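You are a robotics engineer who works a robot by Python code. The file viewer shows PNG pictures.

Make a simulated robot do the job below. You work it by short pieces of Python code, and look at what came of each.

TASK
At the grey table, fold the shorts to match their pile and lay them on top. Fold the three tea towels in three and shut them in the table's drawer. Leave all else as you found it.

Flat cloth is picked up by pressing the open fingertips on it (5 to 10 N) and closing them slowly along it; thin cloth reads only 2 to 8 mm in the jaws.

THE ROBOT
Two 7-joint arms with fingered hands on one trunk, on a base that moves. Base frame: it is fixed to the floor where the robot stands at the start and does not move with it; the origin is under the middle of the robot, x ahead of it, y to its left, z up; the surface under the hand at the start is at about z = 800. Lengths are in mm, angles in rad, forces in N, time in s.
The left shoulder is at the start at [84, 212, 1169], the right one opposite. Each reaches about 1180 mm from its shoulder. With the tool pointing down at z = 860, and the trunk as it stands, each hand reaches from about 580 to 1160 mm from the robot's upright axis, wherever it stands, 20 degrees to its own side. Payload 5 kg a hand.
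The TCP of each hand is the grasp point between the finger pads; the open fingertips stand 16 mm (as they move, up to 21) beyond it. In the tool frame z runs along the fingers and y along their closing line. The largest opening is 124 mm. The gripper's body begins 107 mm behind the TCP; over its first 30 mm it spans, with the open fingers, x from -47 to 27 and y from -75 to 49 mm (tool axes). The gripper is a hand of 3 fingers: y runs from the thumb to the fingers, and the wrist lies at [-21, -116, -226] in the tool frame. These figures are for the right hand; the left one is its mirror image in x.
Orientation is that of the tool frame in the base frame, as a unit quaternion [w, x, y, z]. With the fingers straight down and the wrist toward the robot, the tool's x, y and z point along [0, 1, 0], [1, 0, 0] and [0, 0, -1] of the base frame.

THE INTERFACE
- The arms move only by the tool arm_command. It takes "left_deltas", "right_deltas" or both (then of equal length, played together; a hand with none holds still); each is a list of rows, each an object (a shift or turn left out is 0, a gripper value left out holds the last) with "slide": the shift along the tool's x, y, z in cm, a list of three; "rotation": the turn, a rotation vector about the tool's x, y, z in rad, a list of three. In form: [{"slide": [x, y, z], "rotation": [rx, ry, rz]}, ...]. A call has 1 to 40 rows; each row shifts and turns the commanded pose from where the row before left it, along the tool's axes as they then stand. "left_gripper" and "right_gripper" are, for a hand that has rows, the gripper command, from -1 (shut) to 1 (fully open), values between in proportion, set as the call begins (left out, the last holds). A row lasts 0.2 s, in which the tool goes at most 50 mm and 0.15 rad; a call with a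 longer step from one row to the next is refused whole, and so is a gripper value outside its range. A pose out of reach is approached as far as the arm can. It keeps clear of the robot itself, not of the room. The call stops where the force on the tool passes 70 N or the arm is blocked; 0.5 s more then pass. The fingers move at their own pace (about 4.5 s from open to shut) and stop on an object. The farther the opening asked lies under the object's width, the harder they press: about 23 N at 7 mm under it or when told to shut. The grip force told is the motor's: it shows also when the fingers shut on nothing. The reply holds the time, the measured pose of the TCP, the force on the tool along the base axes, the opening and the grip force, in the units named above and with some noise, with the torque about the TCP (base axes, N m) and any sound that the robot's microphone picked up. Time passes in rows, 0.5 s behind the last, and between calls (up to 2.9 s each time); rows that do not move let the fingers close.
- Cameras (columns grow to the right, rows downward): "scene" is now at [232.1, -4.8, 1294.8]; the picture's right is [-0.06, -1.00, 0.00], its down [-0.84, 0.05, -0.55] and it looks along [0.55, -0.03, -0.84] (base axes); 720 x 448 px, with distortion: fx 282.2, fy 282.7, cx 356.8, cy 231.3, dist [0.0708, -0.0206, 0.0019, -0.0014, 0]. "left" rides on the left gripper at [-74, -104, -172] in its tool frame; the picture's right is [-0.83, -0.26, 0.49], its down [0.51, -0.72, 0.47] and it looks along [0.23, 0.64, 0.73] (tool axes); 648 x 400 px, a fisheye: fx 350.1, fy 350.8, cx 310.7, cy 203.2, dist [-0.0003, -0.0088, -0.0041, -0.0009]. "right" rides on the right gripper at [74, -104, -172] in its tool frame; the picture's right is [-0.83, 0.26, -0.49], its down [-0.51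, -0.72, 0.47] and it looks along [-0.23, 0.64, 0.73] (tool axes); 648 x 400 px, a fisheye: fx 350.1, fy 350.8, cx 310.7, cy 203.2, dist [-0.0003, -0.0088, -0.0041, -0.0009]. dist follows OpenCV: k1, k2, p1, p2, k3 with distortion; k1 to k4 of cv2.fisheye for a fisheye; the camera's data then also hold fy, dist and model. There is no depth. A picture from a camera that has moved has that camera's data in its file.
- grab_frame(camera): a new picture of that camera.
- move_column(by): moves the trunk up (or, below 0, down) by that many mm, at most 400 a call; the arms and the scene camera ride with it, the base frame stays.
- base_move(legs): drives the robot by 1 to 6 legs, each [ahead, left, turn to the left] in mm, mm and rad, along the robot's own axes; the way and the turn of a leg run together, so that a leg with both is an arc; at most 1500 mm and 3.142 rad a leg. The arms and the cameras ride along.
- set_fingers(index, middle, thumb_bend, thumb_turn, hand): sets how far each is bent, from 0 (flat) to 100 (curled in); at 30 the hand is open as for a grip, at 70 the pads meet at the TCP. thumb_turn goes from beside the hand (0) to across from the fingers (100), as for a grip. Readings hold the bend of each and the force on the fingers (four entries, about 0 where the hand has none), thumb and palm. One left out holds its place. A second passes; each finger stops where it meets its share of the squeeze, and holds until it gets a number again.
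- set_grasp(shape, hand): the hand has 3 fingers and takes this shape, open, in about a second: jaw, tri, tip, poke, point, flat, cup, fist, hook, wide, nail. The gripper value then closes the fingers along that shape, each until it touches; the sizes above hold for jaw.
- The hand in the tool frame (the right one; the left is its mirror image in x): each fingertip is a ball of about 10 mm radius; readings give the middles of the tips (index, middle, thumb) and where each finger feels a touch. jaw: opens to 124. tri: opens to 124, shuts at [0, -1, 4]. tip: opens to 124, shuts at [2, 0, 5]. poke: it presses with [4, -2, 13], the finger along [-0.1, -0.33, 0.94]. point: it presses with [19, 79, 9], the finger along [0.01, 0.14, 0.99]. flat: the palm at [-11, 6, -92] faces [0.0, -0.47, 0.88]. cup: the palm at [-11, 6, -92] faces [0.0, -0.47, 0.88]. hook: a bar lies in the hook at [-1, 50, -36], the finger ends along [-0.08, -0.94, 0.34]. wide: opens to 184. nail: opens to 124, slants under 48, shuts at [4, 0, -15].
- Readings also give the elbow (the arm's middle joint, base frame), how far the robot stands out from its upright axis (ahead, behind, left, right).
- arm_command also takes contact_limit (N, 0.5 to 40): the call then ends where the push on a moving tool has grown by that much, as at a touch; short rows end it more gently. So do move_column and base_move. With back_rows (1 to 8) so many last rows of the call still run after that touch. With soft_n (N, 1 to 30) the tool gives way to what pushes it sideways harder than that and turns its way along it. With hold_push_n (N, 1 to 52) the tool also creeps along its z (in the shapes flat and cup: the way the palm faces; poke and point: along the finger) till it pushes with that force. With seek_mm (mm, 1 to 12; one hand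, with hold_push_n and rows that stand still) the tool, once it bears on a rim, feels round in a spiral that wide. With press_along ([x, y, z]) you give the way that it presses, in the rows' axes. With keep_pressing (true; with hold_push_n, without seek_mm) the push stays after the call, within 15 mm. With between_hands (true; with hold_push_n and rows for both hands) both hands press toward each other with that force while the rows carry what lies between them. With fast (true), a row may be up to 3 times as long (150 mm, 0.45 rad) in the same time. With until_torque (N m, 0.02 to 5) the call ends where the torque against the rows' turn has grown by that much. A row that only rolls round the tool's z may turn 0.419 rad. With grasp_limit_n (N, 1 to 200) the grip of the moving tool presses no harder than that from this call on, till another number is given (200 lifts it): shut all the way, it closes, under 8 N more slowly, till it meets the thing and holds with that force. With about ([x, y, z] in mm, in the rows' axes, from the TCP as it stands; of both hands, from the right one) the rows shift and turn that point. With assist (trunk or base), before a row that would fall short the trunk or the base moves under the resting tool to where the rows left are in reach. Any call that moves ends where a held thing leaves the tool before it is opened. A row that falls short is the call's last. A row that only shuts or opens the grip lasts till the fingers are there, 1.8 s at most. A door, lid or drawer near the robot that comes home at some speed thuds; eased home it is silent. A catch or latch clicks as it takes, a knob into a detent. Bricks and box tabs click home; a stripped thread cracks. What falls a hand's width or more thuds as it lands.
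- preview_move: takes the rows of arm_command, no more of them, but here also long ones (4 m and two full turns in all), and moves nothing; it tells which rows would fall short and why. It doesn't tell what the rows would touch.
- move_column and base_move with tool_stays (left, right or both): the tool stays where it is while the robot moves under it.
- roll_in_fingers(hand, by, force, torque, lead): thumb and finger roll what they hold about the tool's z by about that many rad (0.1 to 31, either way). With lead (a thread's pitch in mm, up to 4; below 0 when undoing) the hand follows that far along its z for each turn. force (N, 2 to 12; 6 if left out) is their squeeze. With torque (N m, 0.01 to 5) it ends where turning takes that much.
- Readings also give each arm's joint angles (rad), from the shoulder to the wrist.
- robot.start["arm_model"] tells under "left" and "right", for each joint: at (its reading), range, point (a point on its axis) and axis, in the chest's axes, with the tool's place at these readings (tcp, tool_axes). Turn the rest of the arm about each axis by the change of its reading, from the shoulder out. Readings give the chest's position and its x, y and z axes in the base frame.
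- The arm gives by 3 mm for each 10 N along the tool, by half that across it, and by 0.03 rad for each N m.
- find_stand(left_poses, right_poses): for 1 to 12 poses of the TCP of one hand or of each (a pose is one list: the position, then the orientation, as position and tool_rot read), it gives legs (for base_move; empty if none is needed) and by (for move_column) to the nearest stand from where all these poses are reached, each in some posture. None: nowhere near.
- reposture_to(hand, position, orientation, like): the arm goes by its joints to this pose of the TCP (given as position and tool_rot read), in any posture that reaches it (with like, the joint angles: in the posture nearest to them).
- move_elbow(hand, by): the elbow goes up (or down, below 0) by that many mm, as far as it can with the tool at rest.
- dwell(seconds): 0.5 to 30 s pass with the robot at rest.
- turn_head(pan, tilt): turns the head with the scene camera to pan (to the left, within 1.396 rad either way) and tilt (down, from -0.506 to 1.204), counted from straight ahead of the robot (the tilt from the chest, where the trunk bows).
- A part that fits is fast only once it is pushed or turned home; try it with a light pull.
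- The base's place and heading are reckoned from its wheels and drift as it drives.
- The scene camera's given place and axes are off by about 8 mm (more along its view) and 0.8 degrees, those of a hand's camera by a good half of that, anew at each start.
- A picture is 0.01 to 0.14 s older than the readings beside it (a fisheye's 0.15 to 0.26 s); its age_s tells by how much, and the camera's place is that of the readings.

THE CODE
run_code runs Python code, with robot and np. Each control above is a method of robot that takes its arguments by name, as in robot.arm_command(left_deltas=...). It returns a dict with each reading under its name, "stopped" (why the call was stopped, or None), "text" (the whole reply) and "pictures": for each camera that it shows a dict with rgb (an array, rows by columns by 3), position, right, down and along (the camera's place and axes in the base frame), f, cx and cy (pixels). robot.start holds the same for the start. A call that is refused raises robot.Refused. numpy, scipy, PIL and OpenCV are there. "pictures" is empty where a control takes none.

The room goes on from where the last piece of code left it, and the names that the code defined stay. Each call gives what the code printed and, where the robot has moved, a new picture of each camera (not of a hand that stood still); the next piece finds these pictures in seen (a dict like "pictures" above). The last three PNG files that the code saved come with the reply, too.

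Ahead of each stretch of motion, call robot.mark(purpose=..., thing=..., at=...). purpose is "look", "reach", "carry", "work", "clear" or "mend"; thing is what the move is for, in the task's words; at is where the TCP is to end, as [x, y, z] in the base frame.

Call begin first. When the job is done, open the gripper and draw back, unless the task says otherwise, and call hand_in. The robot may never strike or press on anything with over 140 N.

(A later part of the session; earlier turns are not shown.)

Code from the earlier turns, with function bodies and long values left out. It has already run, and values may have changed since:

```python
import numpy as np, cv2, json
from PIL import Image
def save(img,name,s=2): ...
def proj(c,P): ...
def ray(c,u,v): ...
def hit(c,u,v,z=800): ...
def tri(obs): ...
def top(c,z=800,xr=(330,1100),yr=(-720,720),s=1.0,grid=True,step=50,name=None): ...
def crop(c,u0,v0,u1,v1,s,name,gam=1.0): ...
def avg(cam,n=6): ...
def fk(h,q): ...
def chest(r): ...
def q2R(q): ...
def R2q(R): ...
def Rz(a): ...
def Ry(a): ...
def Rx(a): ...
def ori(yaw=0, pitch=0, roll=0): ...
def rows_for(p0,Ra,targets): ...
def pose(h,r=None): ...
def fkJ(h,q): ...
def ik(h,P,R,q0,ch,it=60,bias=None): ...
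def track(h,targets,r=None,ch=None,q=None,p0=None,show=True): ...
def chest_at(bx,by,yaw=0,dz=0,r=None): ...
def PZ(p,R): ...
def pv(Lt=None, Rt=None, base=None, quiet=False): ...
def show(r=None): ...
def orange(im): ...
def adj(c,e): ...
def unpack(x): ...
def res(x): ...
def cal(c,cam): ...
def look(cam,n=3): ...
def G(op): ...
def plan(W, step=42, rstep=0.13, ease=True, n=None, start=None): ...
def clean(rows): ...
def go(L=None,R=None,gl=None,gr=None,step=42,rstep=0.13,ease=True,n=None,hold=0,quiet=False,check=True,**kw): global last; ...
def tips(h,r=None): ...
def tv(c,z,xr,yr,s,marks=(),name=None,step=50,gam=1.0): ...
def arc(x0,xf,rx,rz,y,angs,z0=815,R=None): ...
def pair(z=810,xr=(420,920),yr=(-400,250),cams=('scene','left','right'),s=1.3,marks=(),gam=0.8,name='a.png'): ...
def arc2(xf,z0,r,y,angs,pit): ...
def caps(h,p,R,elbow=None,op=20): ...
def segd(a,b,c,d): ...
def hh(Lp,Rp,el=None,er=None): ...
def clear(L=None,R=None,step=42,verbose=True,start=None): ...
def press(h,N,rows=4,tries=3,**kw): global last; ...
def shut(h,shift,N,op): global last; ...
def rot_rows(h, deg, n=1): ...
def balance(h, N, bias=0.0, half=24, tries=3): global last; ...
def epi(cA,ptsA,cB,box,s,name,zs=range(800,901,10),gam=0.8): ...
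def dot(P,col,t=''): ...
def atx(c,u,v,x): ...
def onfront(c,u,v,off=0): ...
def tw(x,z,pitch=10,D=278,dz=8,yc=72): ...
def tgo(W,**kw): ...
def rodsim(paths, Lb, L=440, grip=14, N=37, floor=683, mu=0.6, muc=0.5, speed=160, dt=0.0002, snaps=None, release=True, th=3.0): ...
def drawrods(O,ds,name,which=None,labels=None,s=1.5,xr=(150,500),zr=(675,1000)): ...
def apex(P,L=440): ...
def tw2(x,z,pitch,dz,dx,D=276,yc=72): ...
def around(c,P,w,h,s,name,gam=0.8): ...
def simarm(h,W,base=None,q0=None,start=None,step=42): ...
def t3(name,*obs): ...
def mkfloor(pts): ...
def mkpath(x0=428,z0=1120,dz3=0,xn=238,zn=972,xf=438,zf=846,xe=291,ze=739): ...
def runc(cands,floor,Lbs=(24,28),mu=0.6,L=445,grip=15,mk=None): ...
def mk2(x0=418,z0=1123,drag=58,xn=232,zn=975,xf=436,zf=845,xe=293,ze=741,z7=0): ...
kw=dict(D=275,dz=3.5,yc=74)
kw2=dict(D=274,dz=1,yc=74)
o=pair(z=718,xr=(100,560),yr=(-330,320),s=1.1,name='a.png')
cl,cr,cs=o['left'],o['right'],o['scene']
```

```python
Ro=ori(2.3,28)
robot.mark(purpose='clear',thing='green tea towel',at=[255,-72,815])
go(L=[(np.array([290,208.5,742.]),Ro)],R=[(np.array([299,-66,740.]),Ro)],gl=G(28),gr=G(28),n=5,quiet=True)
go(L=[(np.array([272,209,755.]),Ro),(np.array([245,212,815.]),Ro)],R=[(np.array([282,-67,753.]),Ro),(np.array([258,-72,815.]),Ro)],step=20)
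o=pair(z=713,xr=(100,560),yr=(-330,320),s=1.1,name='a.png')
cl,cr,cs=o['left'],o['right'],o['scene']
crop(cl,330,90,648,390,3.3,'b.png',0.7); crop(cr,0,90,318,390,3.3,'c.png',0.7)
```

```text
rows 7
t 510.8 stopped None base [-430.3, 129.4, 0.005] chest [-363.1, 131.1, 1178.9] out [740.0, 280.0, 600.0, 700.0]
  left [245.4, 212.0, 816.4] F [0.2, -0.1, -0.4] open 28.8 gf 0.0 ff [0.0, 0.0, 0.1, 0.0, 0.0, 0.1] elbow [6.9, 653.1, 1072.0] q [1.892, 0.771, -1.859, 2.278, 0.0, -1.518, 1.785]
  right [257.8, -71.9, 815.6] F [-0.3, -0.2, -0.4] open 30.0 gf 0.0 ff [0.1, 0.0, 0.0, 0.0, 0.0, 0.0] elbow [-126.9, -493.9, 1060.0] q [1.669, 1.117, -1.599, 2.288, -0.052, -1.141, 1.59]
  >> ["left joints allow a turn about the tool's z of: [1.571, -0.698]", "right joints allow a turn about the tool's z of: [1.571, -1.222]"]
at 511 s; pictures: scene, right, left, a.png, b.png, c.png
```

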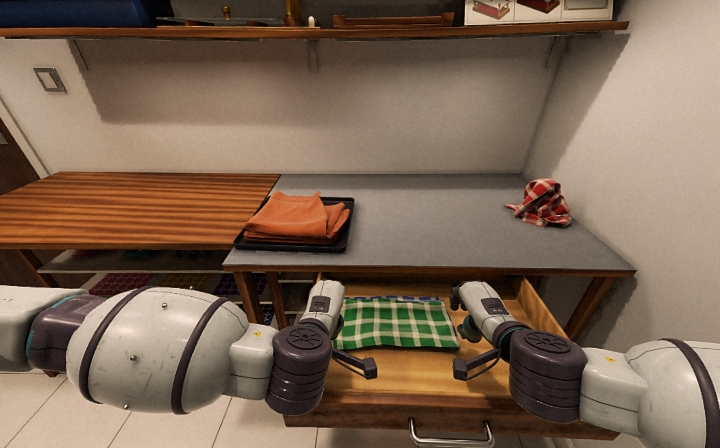

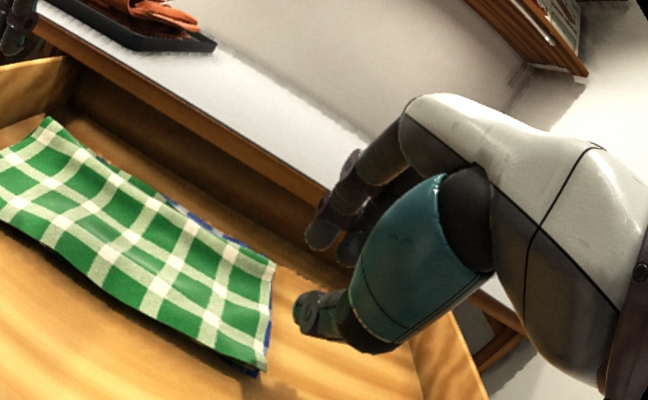

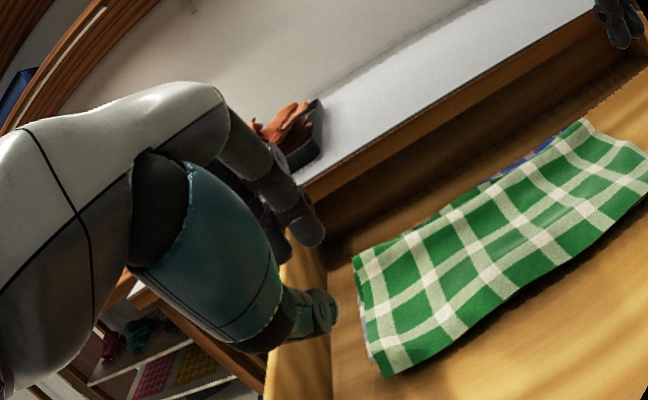

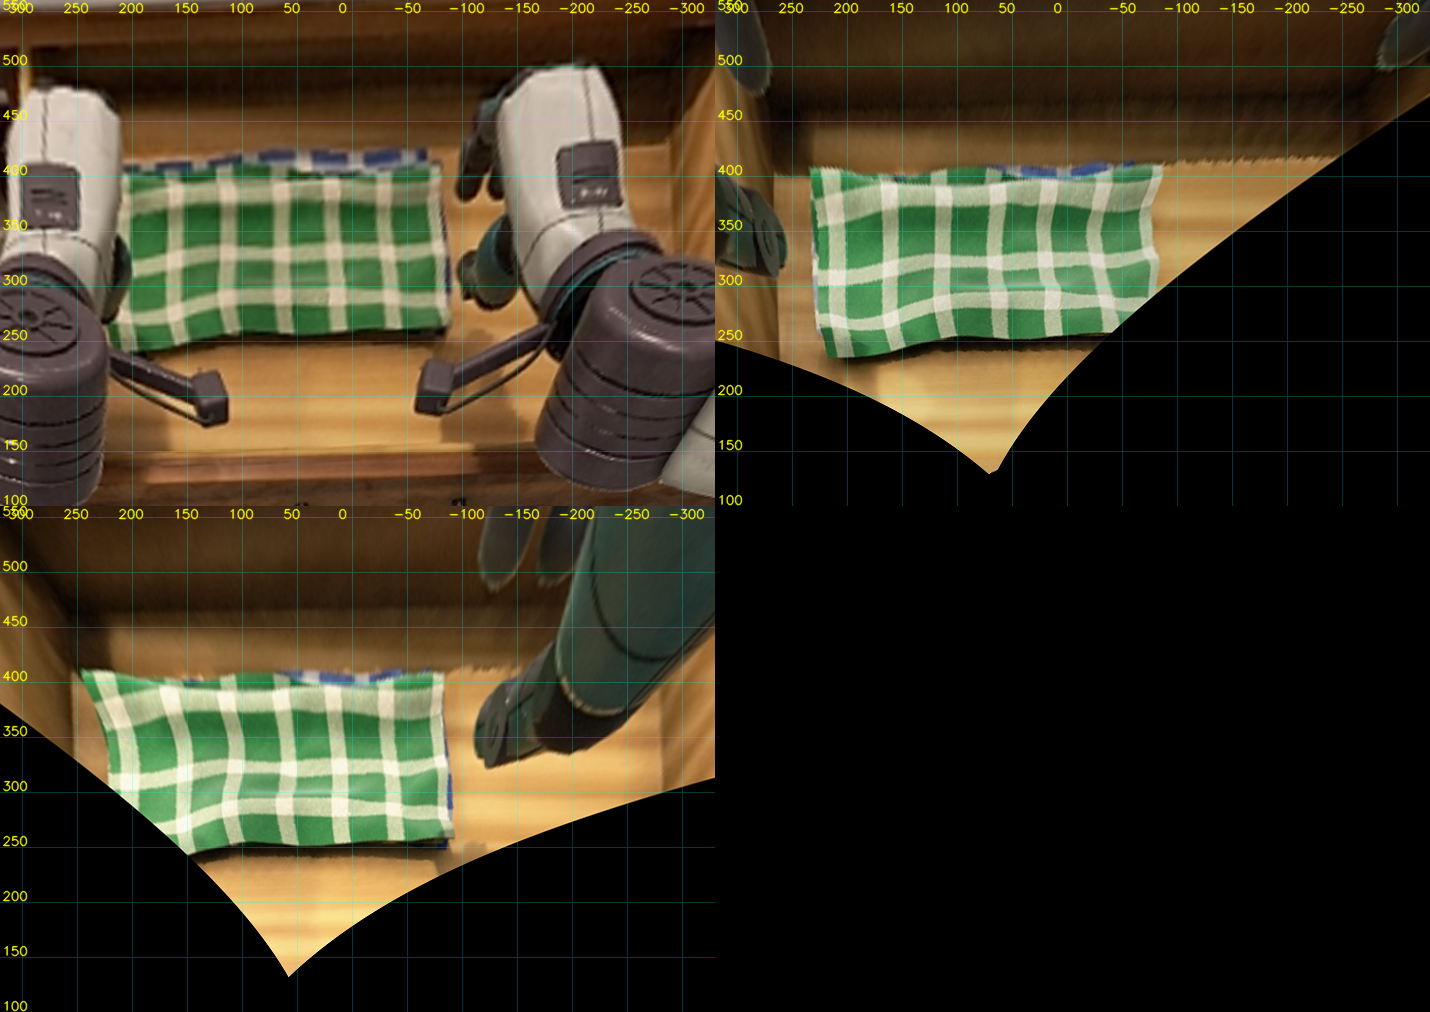

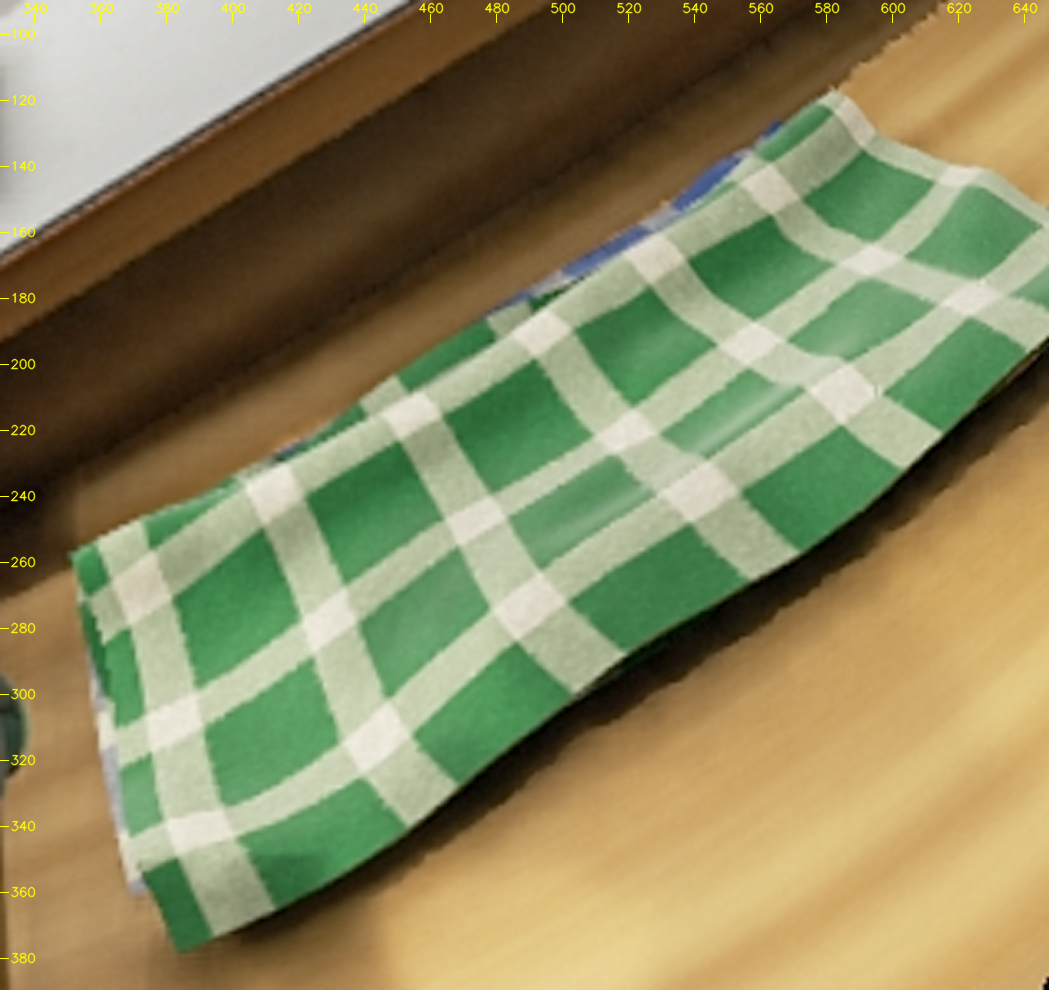

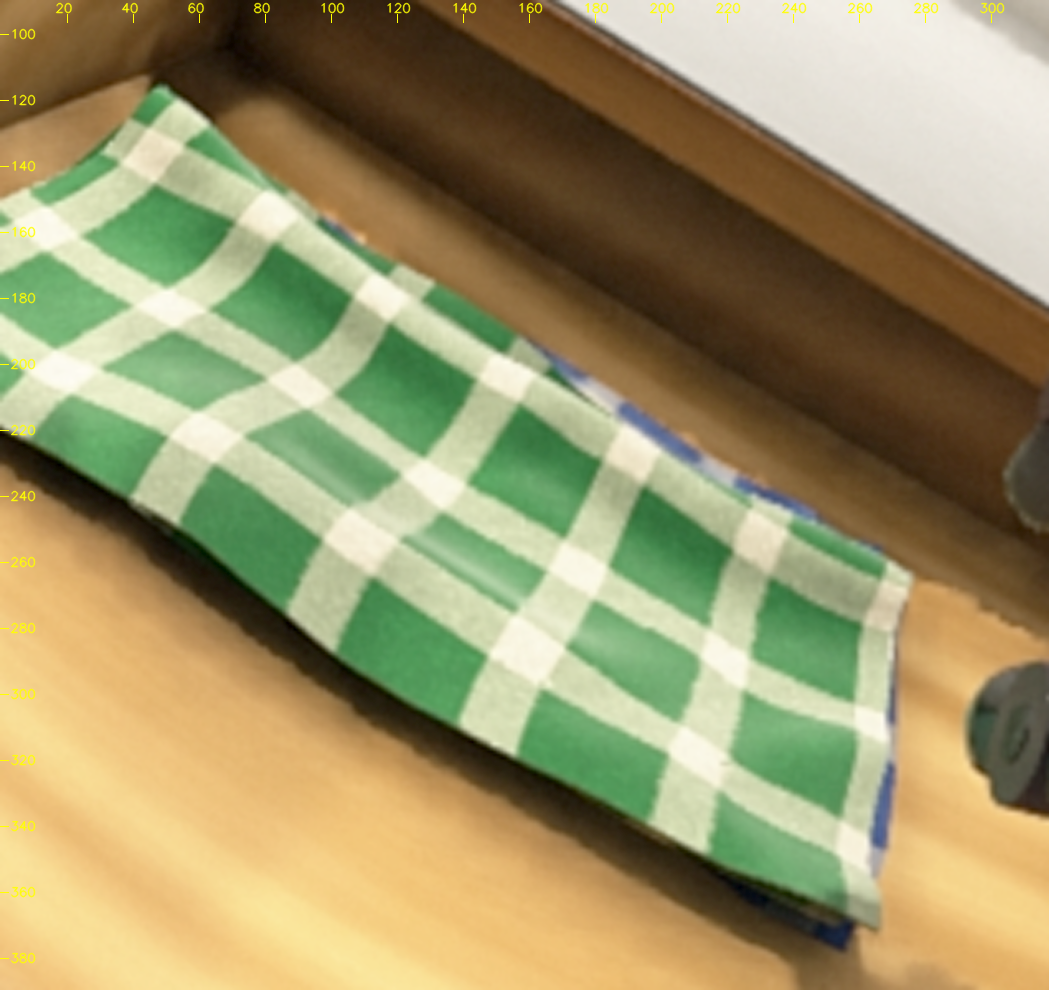

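```python
pairs={'far':[((372,268),(45,137)),((412,238),(82,155)),((454,215),(115,179)),((493,191),(153,204)),((528,168),(191,227)),((562,147),(229,253))],
'mid':[((382,307),(12,159)),((429,278),(50,183)),((474,248),(91,207)),((517,221),(131,237)),((556,194),(174,263)),((593,169),(219,290))],
'near':[((444,313),(18,203)),((490,274),(61,222)),((540,239),(109,253)),((585,207),(158,287)),((624,180),(210,318))],
'edge':[((511,294),(47,244)),((564,262),(94,281)),((609,227),(147,314)),((645,192),(204,342))]}
for k,v in pairs.items():
    print(k,[tuple(tri([(cl,*a),(cr,*b)])[0].round().astype(int).tolist()) for a,b in v])
crop(cs,490,165,590,240,10,'a.png',0.8)
Rw=[(np.array([310,-70,920.]),ori(2,30)),(np.array([520,-130,1000.]),ori(-4,32))]
q=simarm('right',Rw)
simarm('right',[(np.array([745,-270,995.]),ori(-14,32)),(np.array([735,-400,975.]),ori(-22,30)),(np.array([790,-450,870.]),ori(-22,20))],base=(-205,135),q0=q,start=(np.array([745,-124,1000.]),ori(-4,32)));
```

```text
far [(369, 211, 714), (380, 162, 716), (378, 113, 716), (383, 64, 713), (384, 18, 714), (382, -30, 713)]
mid [(319, 212, 704), (331, 163, 700), (338, 112, 699), (341, 62, 696), (341, 13, 698), (339, -37, 699)]
near [(280, 161, 702), (287, 114, 710), (290, 62, 711), (288, 13, 712), (287, -37, 711)]
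edge [(259, 107, 707), (260, 58, 705), (259, 9, 707), (260, -39, 711)]
right [310. -70. 920.] q [ 1.84  1.1  -1.52  2.26  0.17 -1.14  1.47] err 0.2 elbow [-106. -490. 1099.] ymin -494
right [ 520. -130. 1000.] q [ 1.99  0.91 -1.47  1.74  0.38 -0.95  1.28] err 0.3 elbow [ -25. -436. 1129.] ymin -488
right [ 745. -270.  995.] q [ 1.98  1.04 -1.46  1.67  0.38 -0.92  1.29] err 0.2 elbow [ 151. -469. 1132.] ymin -469
right [ 735. -400.  975.] q [ 1.97  1.13 -1.47  1.56  0.43 -0.87  1.27] err 0.2 elbow [ 114. -492. 1134.] ymin -492
right [ 790. -450.  870.] q [ 1.93  0.97 -1.53  1.16  0.7  -0.68  1.03] err 0.0 elbow [ 175. -449. 1112.] ymin -489
at 511 s; pictures: a.png
```

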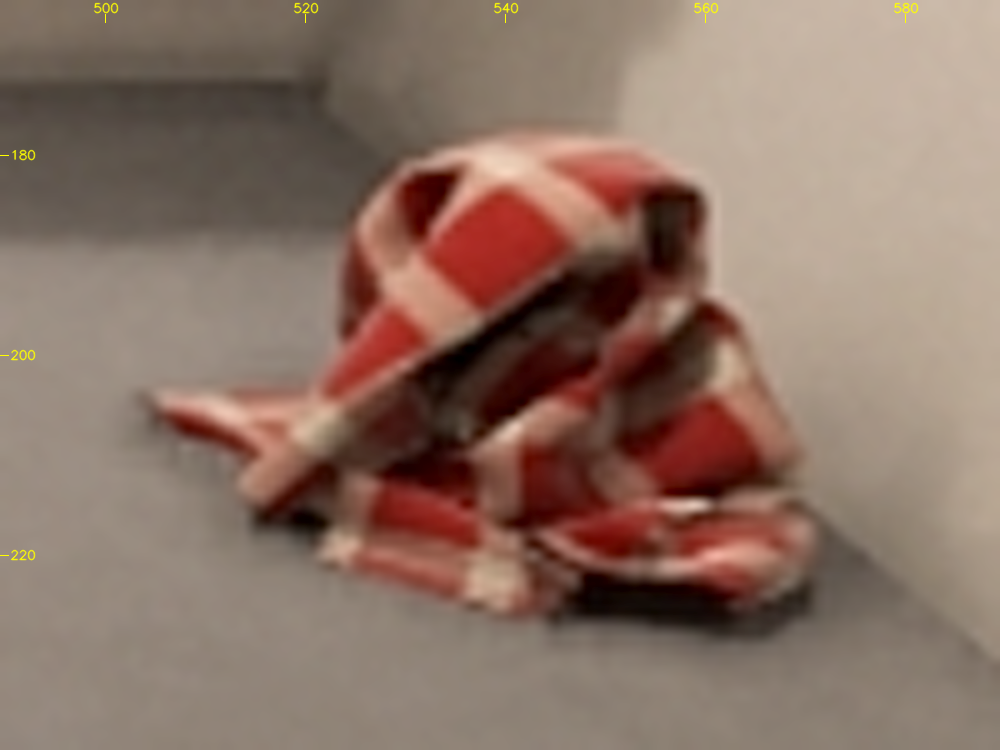

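```python
Rw=[(np.array([310,-72,925.]),ori(2,30)),(np.array([505,-140,1005.]),ori(-5,32))]
Lw=[(np.array([268,208,910.]),ori(0,32)),(np.array([335,195,1000.]),ori(-8,38))]
m=clear(Lw,Rw)
robot.mark(purpose='reach',thing='red tea towel',at=[720,-375,985])
go(L=Lw,R=Rw,gl=G(40),gr=G(56))
last=robot.base_move(legs=[[225,10,0]]); show()
if not last['stopped']:
    go(R=[(np.array([725,-370,990.]),ori(-20,26))])
    cr=look('right'); cs=look('scene'); cl=look('left')
    around(cr,[790,-470,850],330,260,3.5,'a.png'); around(cs,[790,-470,850],130,110,8,'b.png'); around(cl,[790,-470,850],130,110,8,'c.png')
```

```text
hand-hand min (71, 'cam/cam') at row 1 of 10 end (190, 'prox/cam')
rows 10
t 513.3 stopped None base [-430.3, 129.4, 0.005] chest [-362.7, 131.0, 1178.0] out [990.0, 280.0, 620.0, 660.0]
  left [336.0, 195.8, 999.6] F [0.3, 0.4, -0.8] open 38.2 gf 0.2 ff [0.0, 0.1, 0.0, 0.0, 0.1, 0.1] elbow [1.1, 673.8, 1161.9] q [2.129, 0.833, -1.719, 2.227, 0.152, -1.241, 1.607]
  right [505.8, -139.8, 1004.7] F [0.0, -0.4, 0.2] open 55.2 gf 0.0 ff [0.0, 0.0, 0.0, 0.0, 0.0, 0.0] elbow [-35.1, -445.0, 1130.1] q [1.997, 0.941, -1.461, 1.778, 0.384, -0.984, 1.278]
  >> ["left joints allow a turn about the tool's z of: [1.396, -1.571]", "right joints allow a turn about the tool's z of: [2.094, -0.698]"]
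t 515.7 stopped None base [-202.9, 141.4, 0.008] chest [-137.3, 141.2, 1177.8] out [990.0, 280.0, 620.0, 660.0]
  left [561.3, 208.5, 999.8] F [0.4, 0.1, -0.5] open 38.2 gf 0.2 ff [0.0, 0.0, 0.0, 0.0, 0.0, 0.1] elbow [225.2, 685.1, 1161.9] q [2.129, 0.833, -1.719, 2.227, 0.152, -1.241, 1.607]
  right [732.0, -126.5, 1005.2] F [-0.5, -0.2, -0.1] open 55.2 gf 0.1 ff [0.0, 0.1, 0.0, 0.1, 0.0, 0.0] elbow [193.1, -433.9, 1128.8] q [1.995, 0.941, -1.461, 1.78, 0.379, -0.984, 1.281]
rows 8
t 517.7 stopped None base [-202.8, 141.4, 0.008] chest [-136.7, 141.3, 1177.8] out [980.0, 280.0, 620.0, 710.0]
  left [561.8, 208.5, 999.5] F [0.2, 0.2, -0.4] open 38.2 gf 0.1 ff [0.0, 0.0, 0.0, 0.1, 0.1, 0.1] elbow [225.1, 685.9, 1162.0] q [2.129, 0.833, -1.719, 2.227, 0.15, -1.241, 1.607]
  right [725.5, -370.0, 989.4] F [-0.1, -0.1, -0.1] open 55.2 gf 0.0 ff [0.1, 0.0, 0.0, 0.1, 0.1, 0.0] elbow [117.1, -488.1, 1141.1] q [2.0, 1.134, -1.45, 1.6, 0.559, -0.92, 1.161]
  >> ["right joints allow a turn about the tool's z of: [2.443, -3.316]"]
at 518 s; pictures: scene, right, left, a.png, b.png, c.png
```

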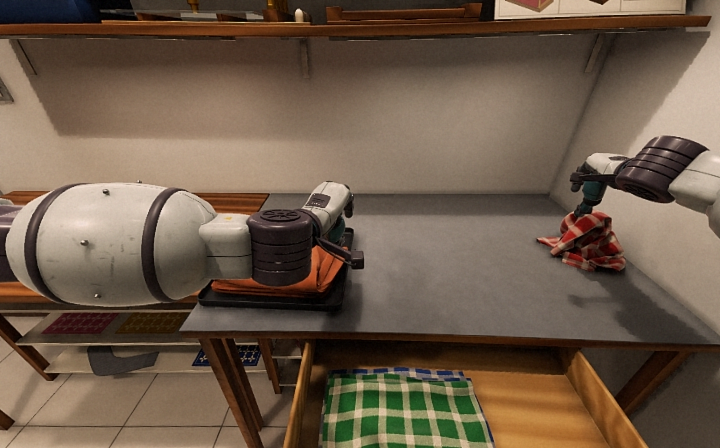

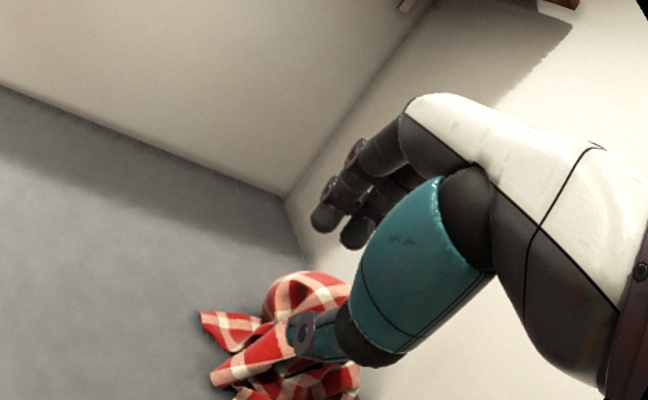

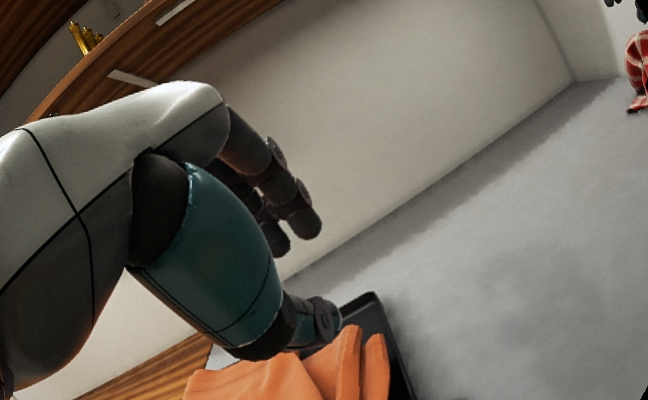

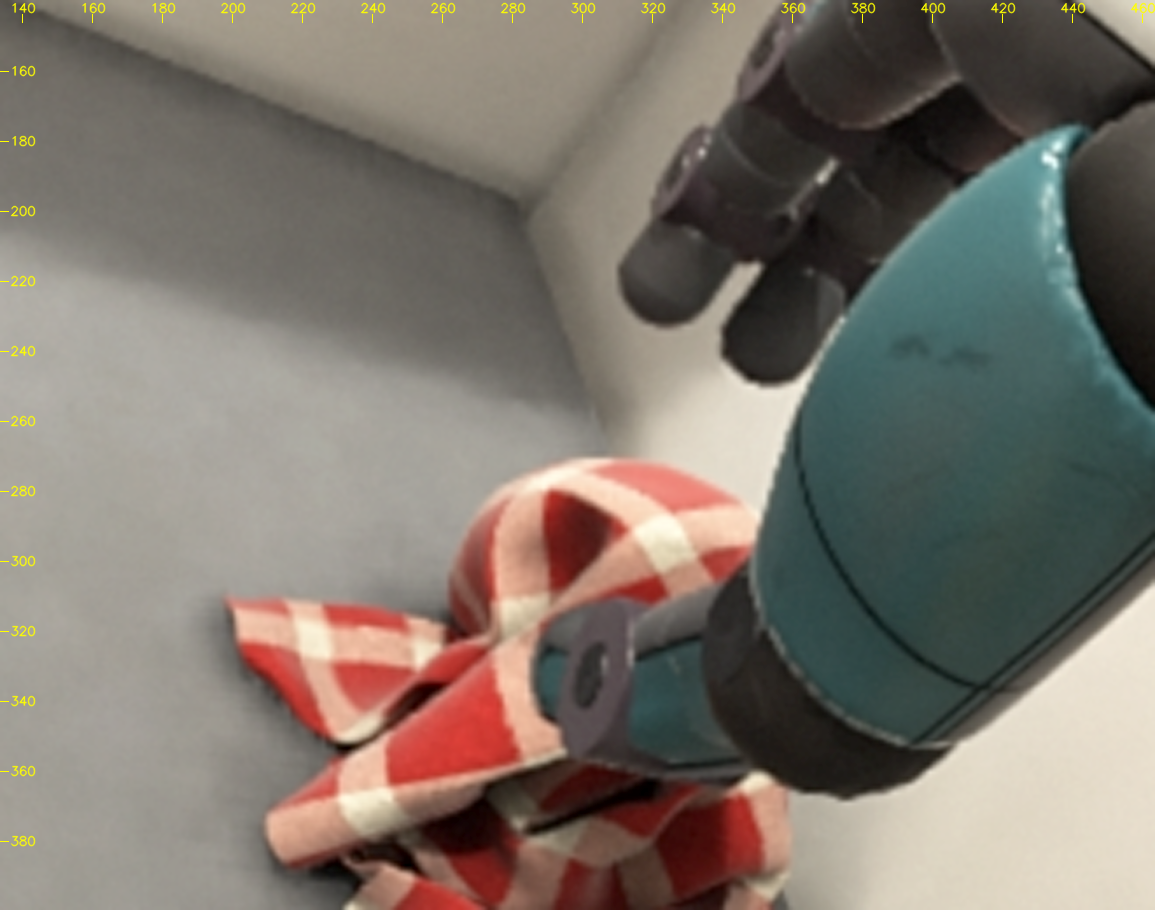

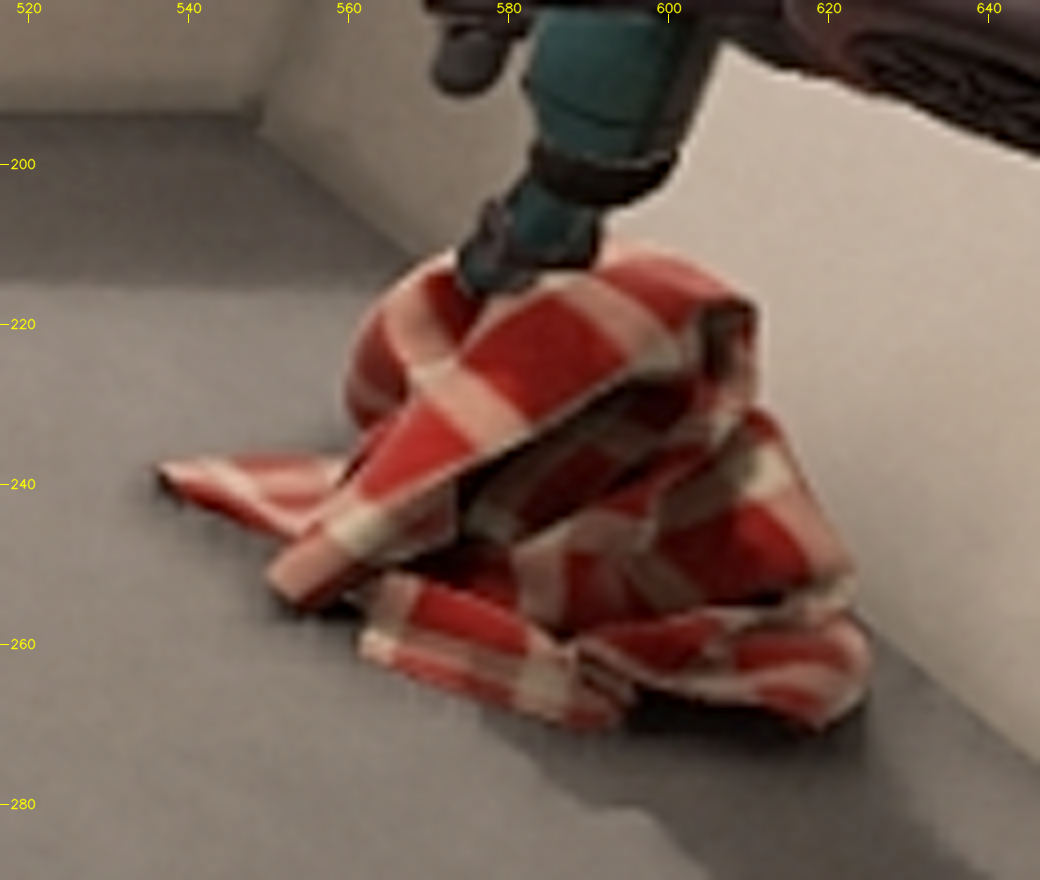

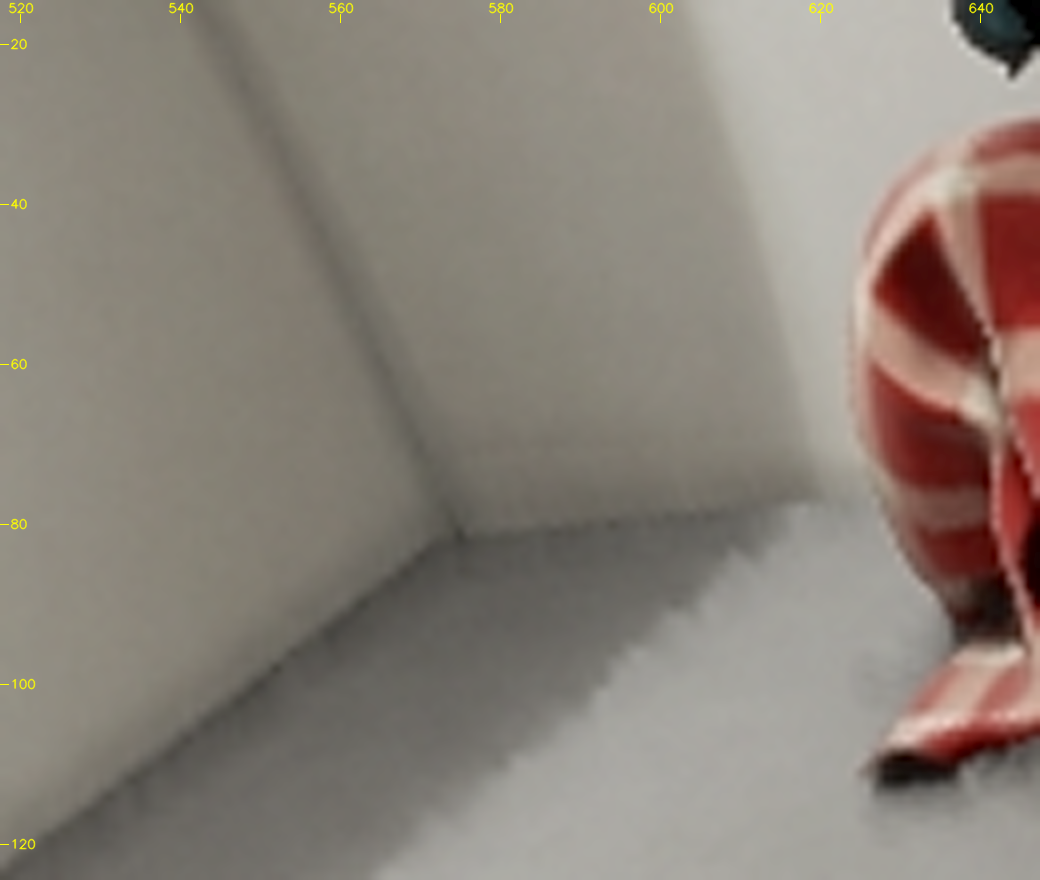

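```python
off=np.array([0,4.0])
t3('top',(cr,(323,295)),(cs,(585,213.5)),(cl,(637,38)))
t3('top RL',(cr,(323,295)),(cl,(637,38)))
t3('pocket',(cr,(283,317)),(cs,(570,226)),(cl,(640,65)))
t3('pocket RL',(cr,(283,317)),(cl,(640,65)))
t3('lobe1',(cr,(239,371)),(cs,(561,245.5)))
t3('tip',(cr,(212,381)),(cs,(551,252)))
t3('front edge s2',(cr,(289,358)),(cs,(579,235)))
t3('back edge s2',(cr,(276,324)),(cs,(569,228.5)))
t3('corner',(cr,(198,311)),(cs,(536,237.5)),(cl,(626,111)))
t3('corner RL',(cr,(198,311)),(cl,(626,111)))
t3('flatx',(cr,(223,322)),(cs,(543,238.5)),(cl,(631,105)))
t3('flatx2',(cr,(256,326)),(cs,(559,237.5)),(cl,(641,96)))
for uv in ((212,381),(239,371),(198,311)): print(uv,[tuple(int(v) for v in hit(cr,*uv,z)) for z in (800,815,830)])
print('wall foot',hit(cr,285,199,800).round(),hit(cr,308,268,800).round(),hit(cs,640,274,800).round(),hit(cs,625,260,800).round())
```

```text
top [ 780. -444.  922.] [1.5, 4.9, 3.8]
top RL [ 780. -442.  925.] [1.4, 1.4]
pocket [ 788. -429.  874.] [2.8, 4.5, 4.7]
pocket RL [ 788. -429.  877.] [3.1, 3.1]
lobe1 [ 746. -398.  829.] [0.2, 0.2]
tip [ 744. -379.  806.] [0.5, 0.5]
front edge s2 [ 742. -428.  869.] [1.1, 1.1]
back edge s2 [ 788. -431.  861.] [1.1, 1.1]
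corner [ 828. -373.  804.] [2.4, 5.6, 3.7]
corner RL [ 827. -370.  809.] [0.4, 0.4]
flatx [ 826. -399.  803.] [4.8, 6.2, 7.5]
flatx2 [ 826. -443.  806.] [2.6, 3.1, 3.6]
(212, 381) [(746, -382, 800), (738, -374, 815), (731, -367, 830)]
(239, 371) [(762, -415, 800), (754, -406, 815), (745, -397, 830)]
(198, 311) [(834, -373, 800), (821, -367, 815), (809, -360, 830)]
wall foot [1168. -580.  800.] [ 968. -575.  800.] [ 687. -573.  800.] [ 746. -576.  800.]
at 518 s; pictures: none, as the robot has not moved
```

```python
Rg=ori(-6,10,-36); Pg=np.array([755,-419,836.])
W=[(Pg-62*Rg[:,2],ori(-9,13,-30)),(Pg,Rg)]
simarm('right',W)
robot.mark(purpose='reach',thing='red tea towel',at=Pg.tolist())
go(R=W,gr=G(56),step=32)
cr=look('right'); cs=look('scene'); cl=look('left')
around(cr,Pg,300,240,3.8,'a.png'); around(cs,Pg,130,110,8,'b.png')
```

```text
right [ 750. -382.  885.] q [ 2.01  0.92 -1.61  1.37  0.52 -1.11  0.83] err 0.3 elbow [ 201. -426. 1128.] ymin -483
right [ 755. -419.  836.] q [ 1.97  0.89 -1.66  1.26  0.49 -1.03  0.76] err 0.0 elbow [ 209. -417. 1112.] ymin -422
rows 8
t 519.7 stopped None base [-202.8, 141.4, 0.008] chest [-136.1, 141.0, 1177.4] out [1040.0, 280.0, 620.0, 640.0]
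  left [562.2, 208.3, 999.3] F [0.4, 0.1, -0.4] open 38.2 gf 0.1 ff [0.0, 0.0, 0.1, 0.1, 0.0, 0.0] elbow [225.1, 685.9, 1162.0] q [2.131, 0.833, -1.719, 2.229, 0.152, -1.241, 1.607]
  right [755.8, -419.3, 835.8] F [-0.2, -0.2, 0.0] open 55.2 gf 0.1 ff [0.0, 0.1, 0.0, 0.0, 0.1, 0.0] elbow [209.9, -416.9, 1113.0] q [1.977, 0.888, -1.672, 1.257, 0.49, -1.03, 0.768]
  >> ["right joints allow a turn about the tool's z of: [1.745, -1.571]"]
at 520 s; pictures: scene, right, a.png, b.png
```

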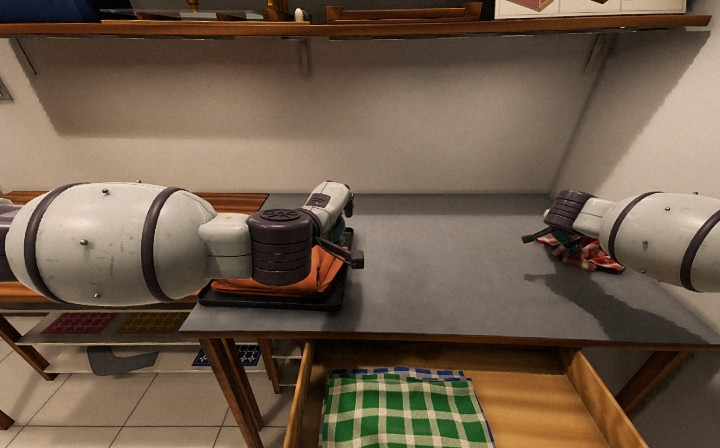

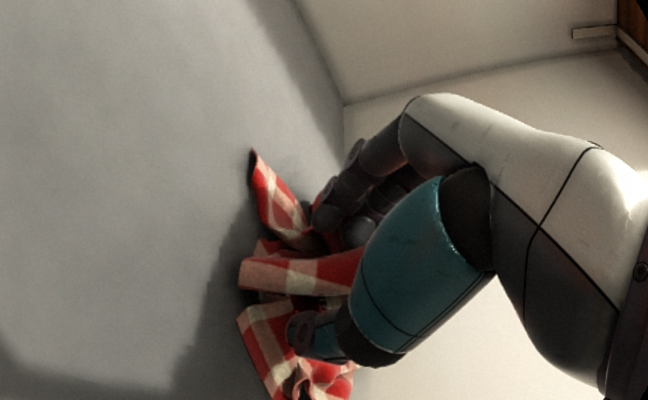

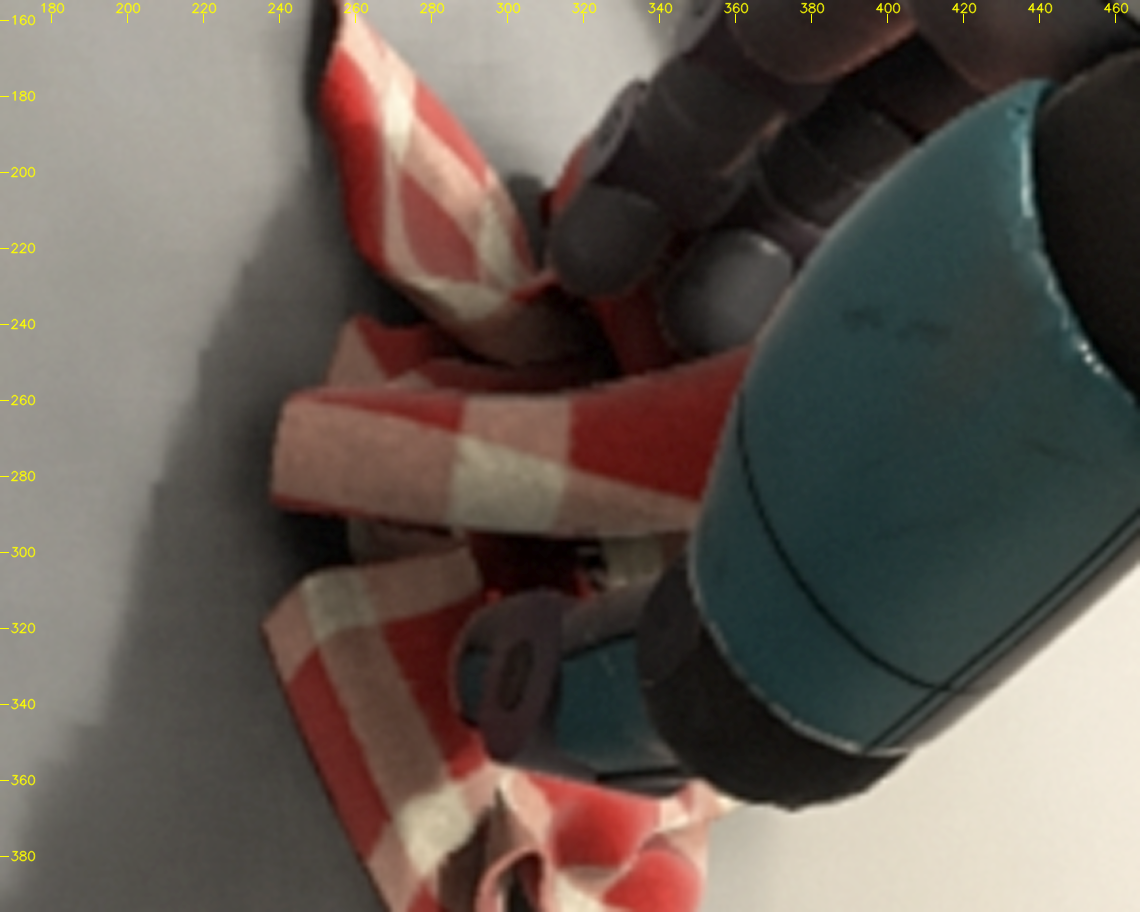

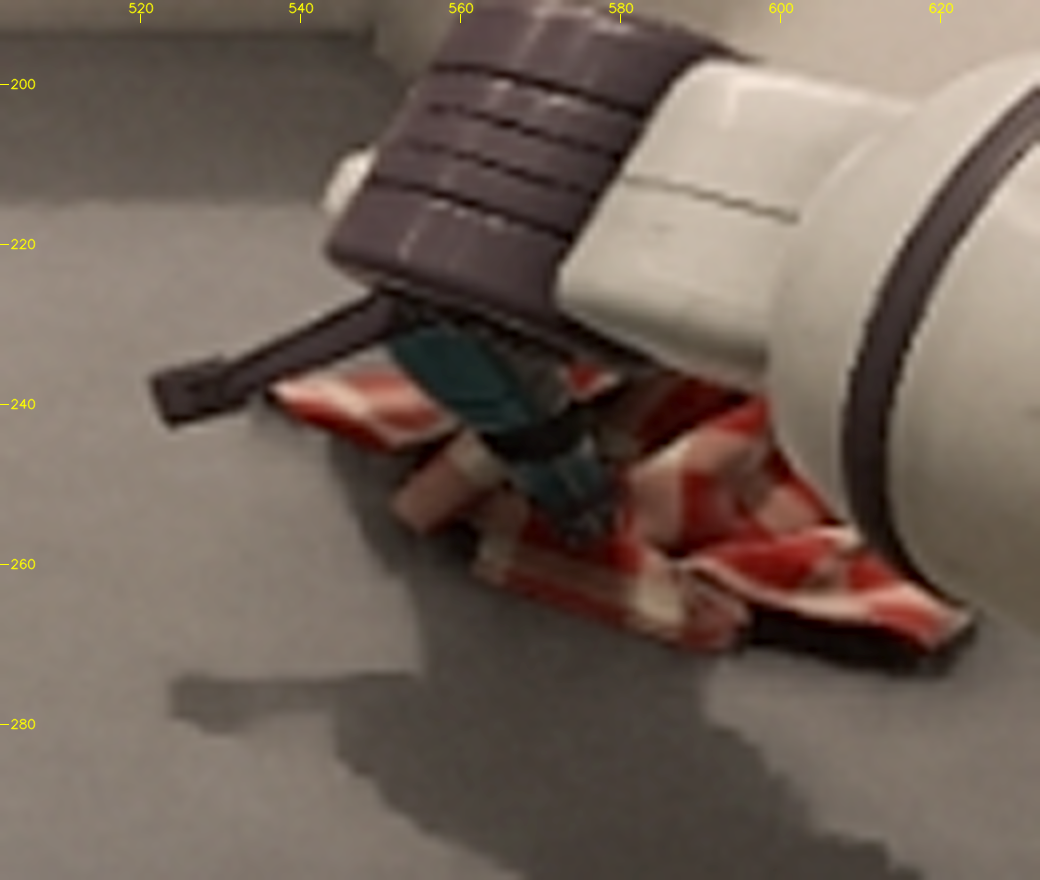

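```python
go(R=[(Pg+3*Rg[:,2],Rg)],gr=-1,n=8,hold=5)
Rw=[(np.array([752,-385,935.]),ori(-6,18,-28)),(np.array([752,-300,1110.]),ori(0,40,-12)),(np.array([745,-130,1290.]),ori(12,60,0))]
simarm('right',Rw); m=clear(None,Rw)
if last['right_gripper_force']>15 and m>60:
    robot.mark(purpose='carry',thing='red tea towel',at=[745,-130,1290])
    go(R=Rw,step=38)
```

```text
rows 13
t 525.3 stopped None base [-202.8, 141.4, 0.008] chest [-136.3, 141.1, 1177.4] out [1010.0, 280.0, 620.0, 640.0]
  left [562.1, 208.4, 999.3] F [0.5, 0.0, -0.6] open 38.2 gf 0.1 ff [0.0, 0.0, 0.0, 0.0, 0.1, 0.0] elbow [225.1, 685.9, 1162.0] q [2.129, 0.833, -1.719, 2.229, 0.152, -1.241, 1.607]
  right [755.3, -420.2, 834.2] F [-0.3, -0.1, -0.1] open 0.0 gf 22.9 ff [0.0, 0.0, 0.1, 0.1, 0.0, 0.0] elbow [209.1, -417.1, 1112.1] q [1.974, 0.888, -1.67, 1.257, 0.487, -1.026, 0.771]
  >> ["right joints allow a turn about the tool's z of: [1.745, -1.571]"]
right [ 752. -385.  935.] q [ 2.05  0.98 -1.6   1.44  0.5  -1.04  0.84] err 0.2 elbow [ 179. -447. 1142.] ymin -447
right [ 752. -300. 1110.] q [ 2.1   1.11 -1.44  1.68  0.4  -0.8   1.05] err 0.3 elbow [ 129. -482. 1164.] ymin -482
right [ 745. -130. 1290.] q [ 2.13  1.02 -1.28  1.74  0.3  -0.54  1.21] err 0.2 elbow [ 163. -460. 1176.] ymin -482
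hand-hand min (303, 'palm/cam') at row 15 of 15 end (303, 'palm/cam')
rows 16
t 529.0 stopped None base [-202.8, 141.4, 0.008] chest [-137.0, 141.2, 1179.5] out [970.0, 280.0, 620.0, 690.0]
  left [562.0, 208.3, 999.1] F [0.3, 0.1, -0.7] open 38.2 gf 0.0 ff [0.0, 0.0, 0.0, 0.0, 0.0, 0.0] elbow [225.0, 685.0, 1162.9] q [2.126, 0.833, -1.721, 2.227, 0.148, -1.239, 1.609]
  right [744.7, -129.2, 1289.0] F [-0.4, -0.2, -0.5] open 0.0 gf 22.6 ff [0.1, 0.1, 0.1, 0.0, 0.0, 0.1] elbow [163.0, -459.2, 1177.1] q [2.121, 1.023, -1.276, 1.742, 0.312, -0.536, 1.197]
  >> ["right joints allow a turn about the tool's z of: [2.618, -5.585]"]
at 529 s; pictures: scene, right
```

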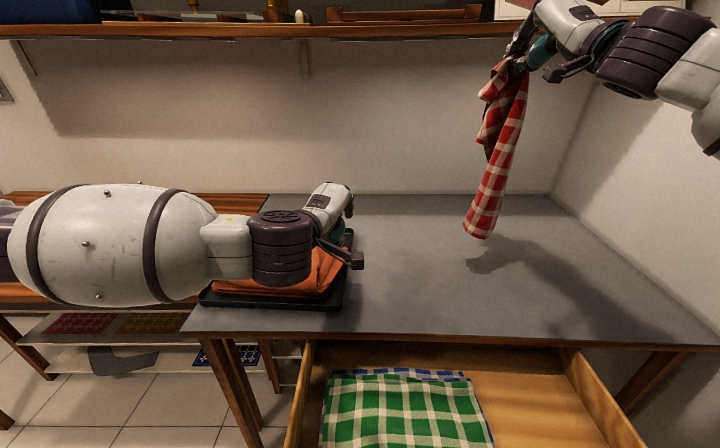

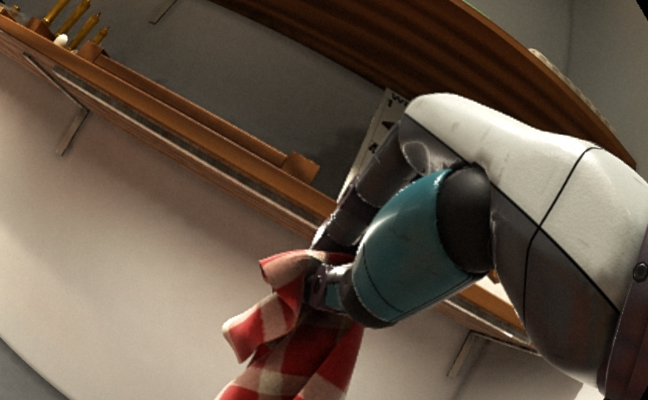

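```python
robot.grab_frame(camera='scene')
cr=look('right',3); cs=look('scene',5); cl=look('left',4)
crop(cs,440,40,560,250,5.2,'a.png',0.6); crop(cr,190,220,400,400,5,'b.png',0.7); crop(cl,330,0,648,300,3.4,'c.png',0.7)
```

```text
at 537 s; pictures: a.png, b.png, c.png
```

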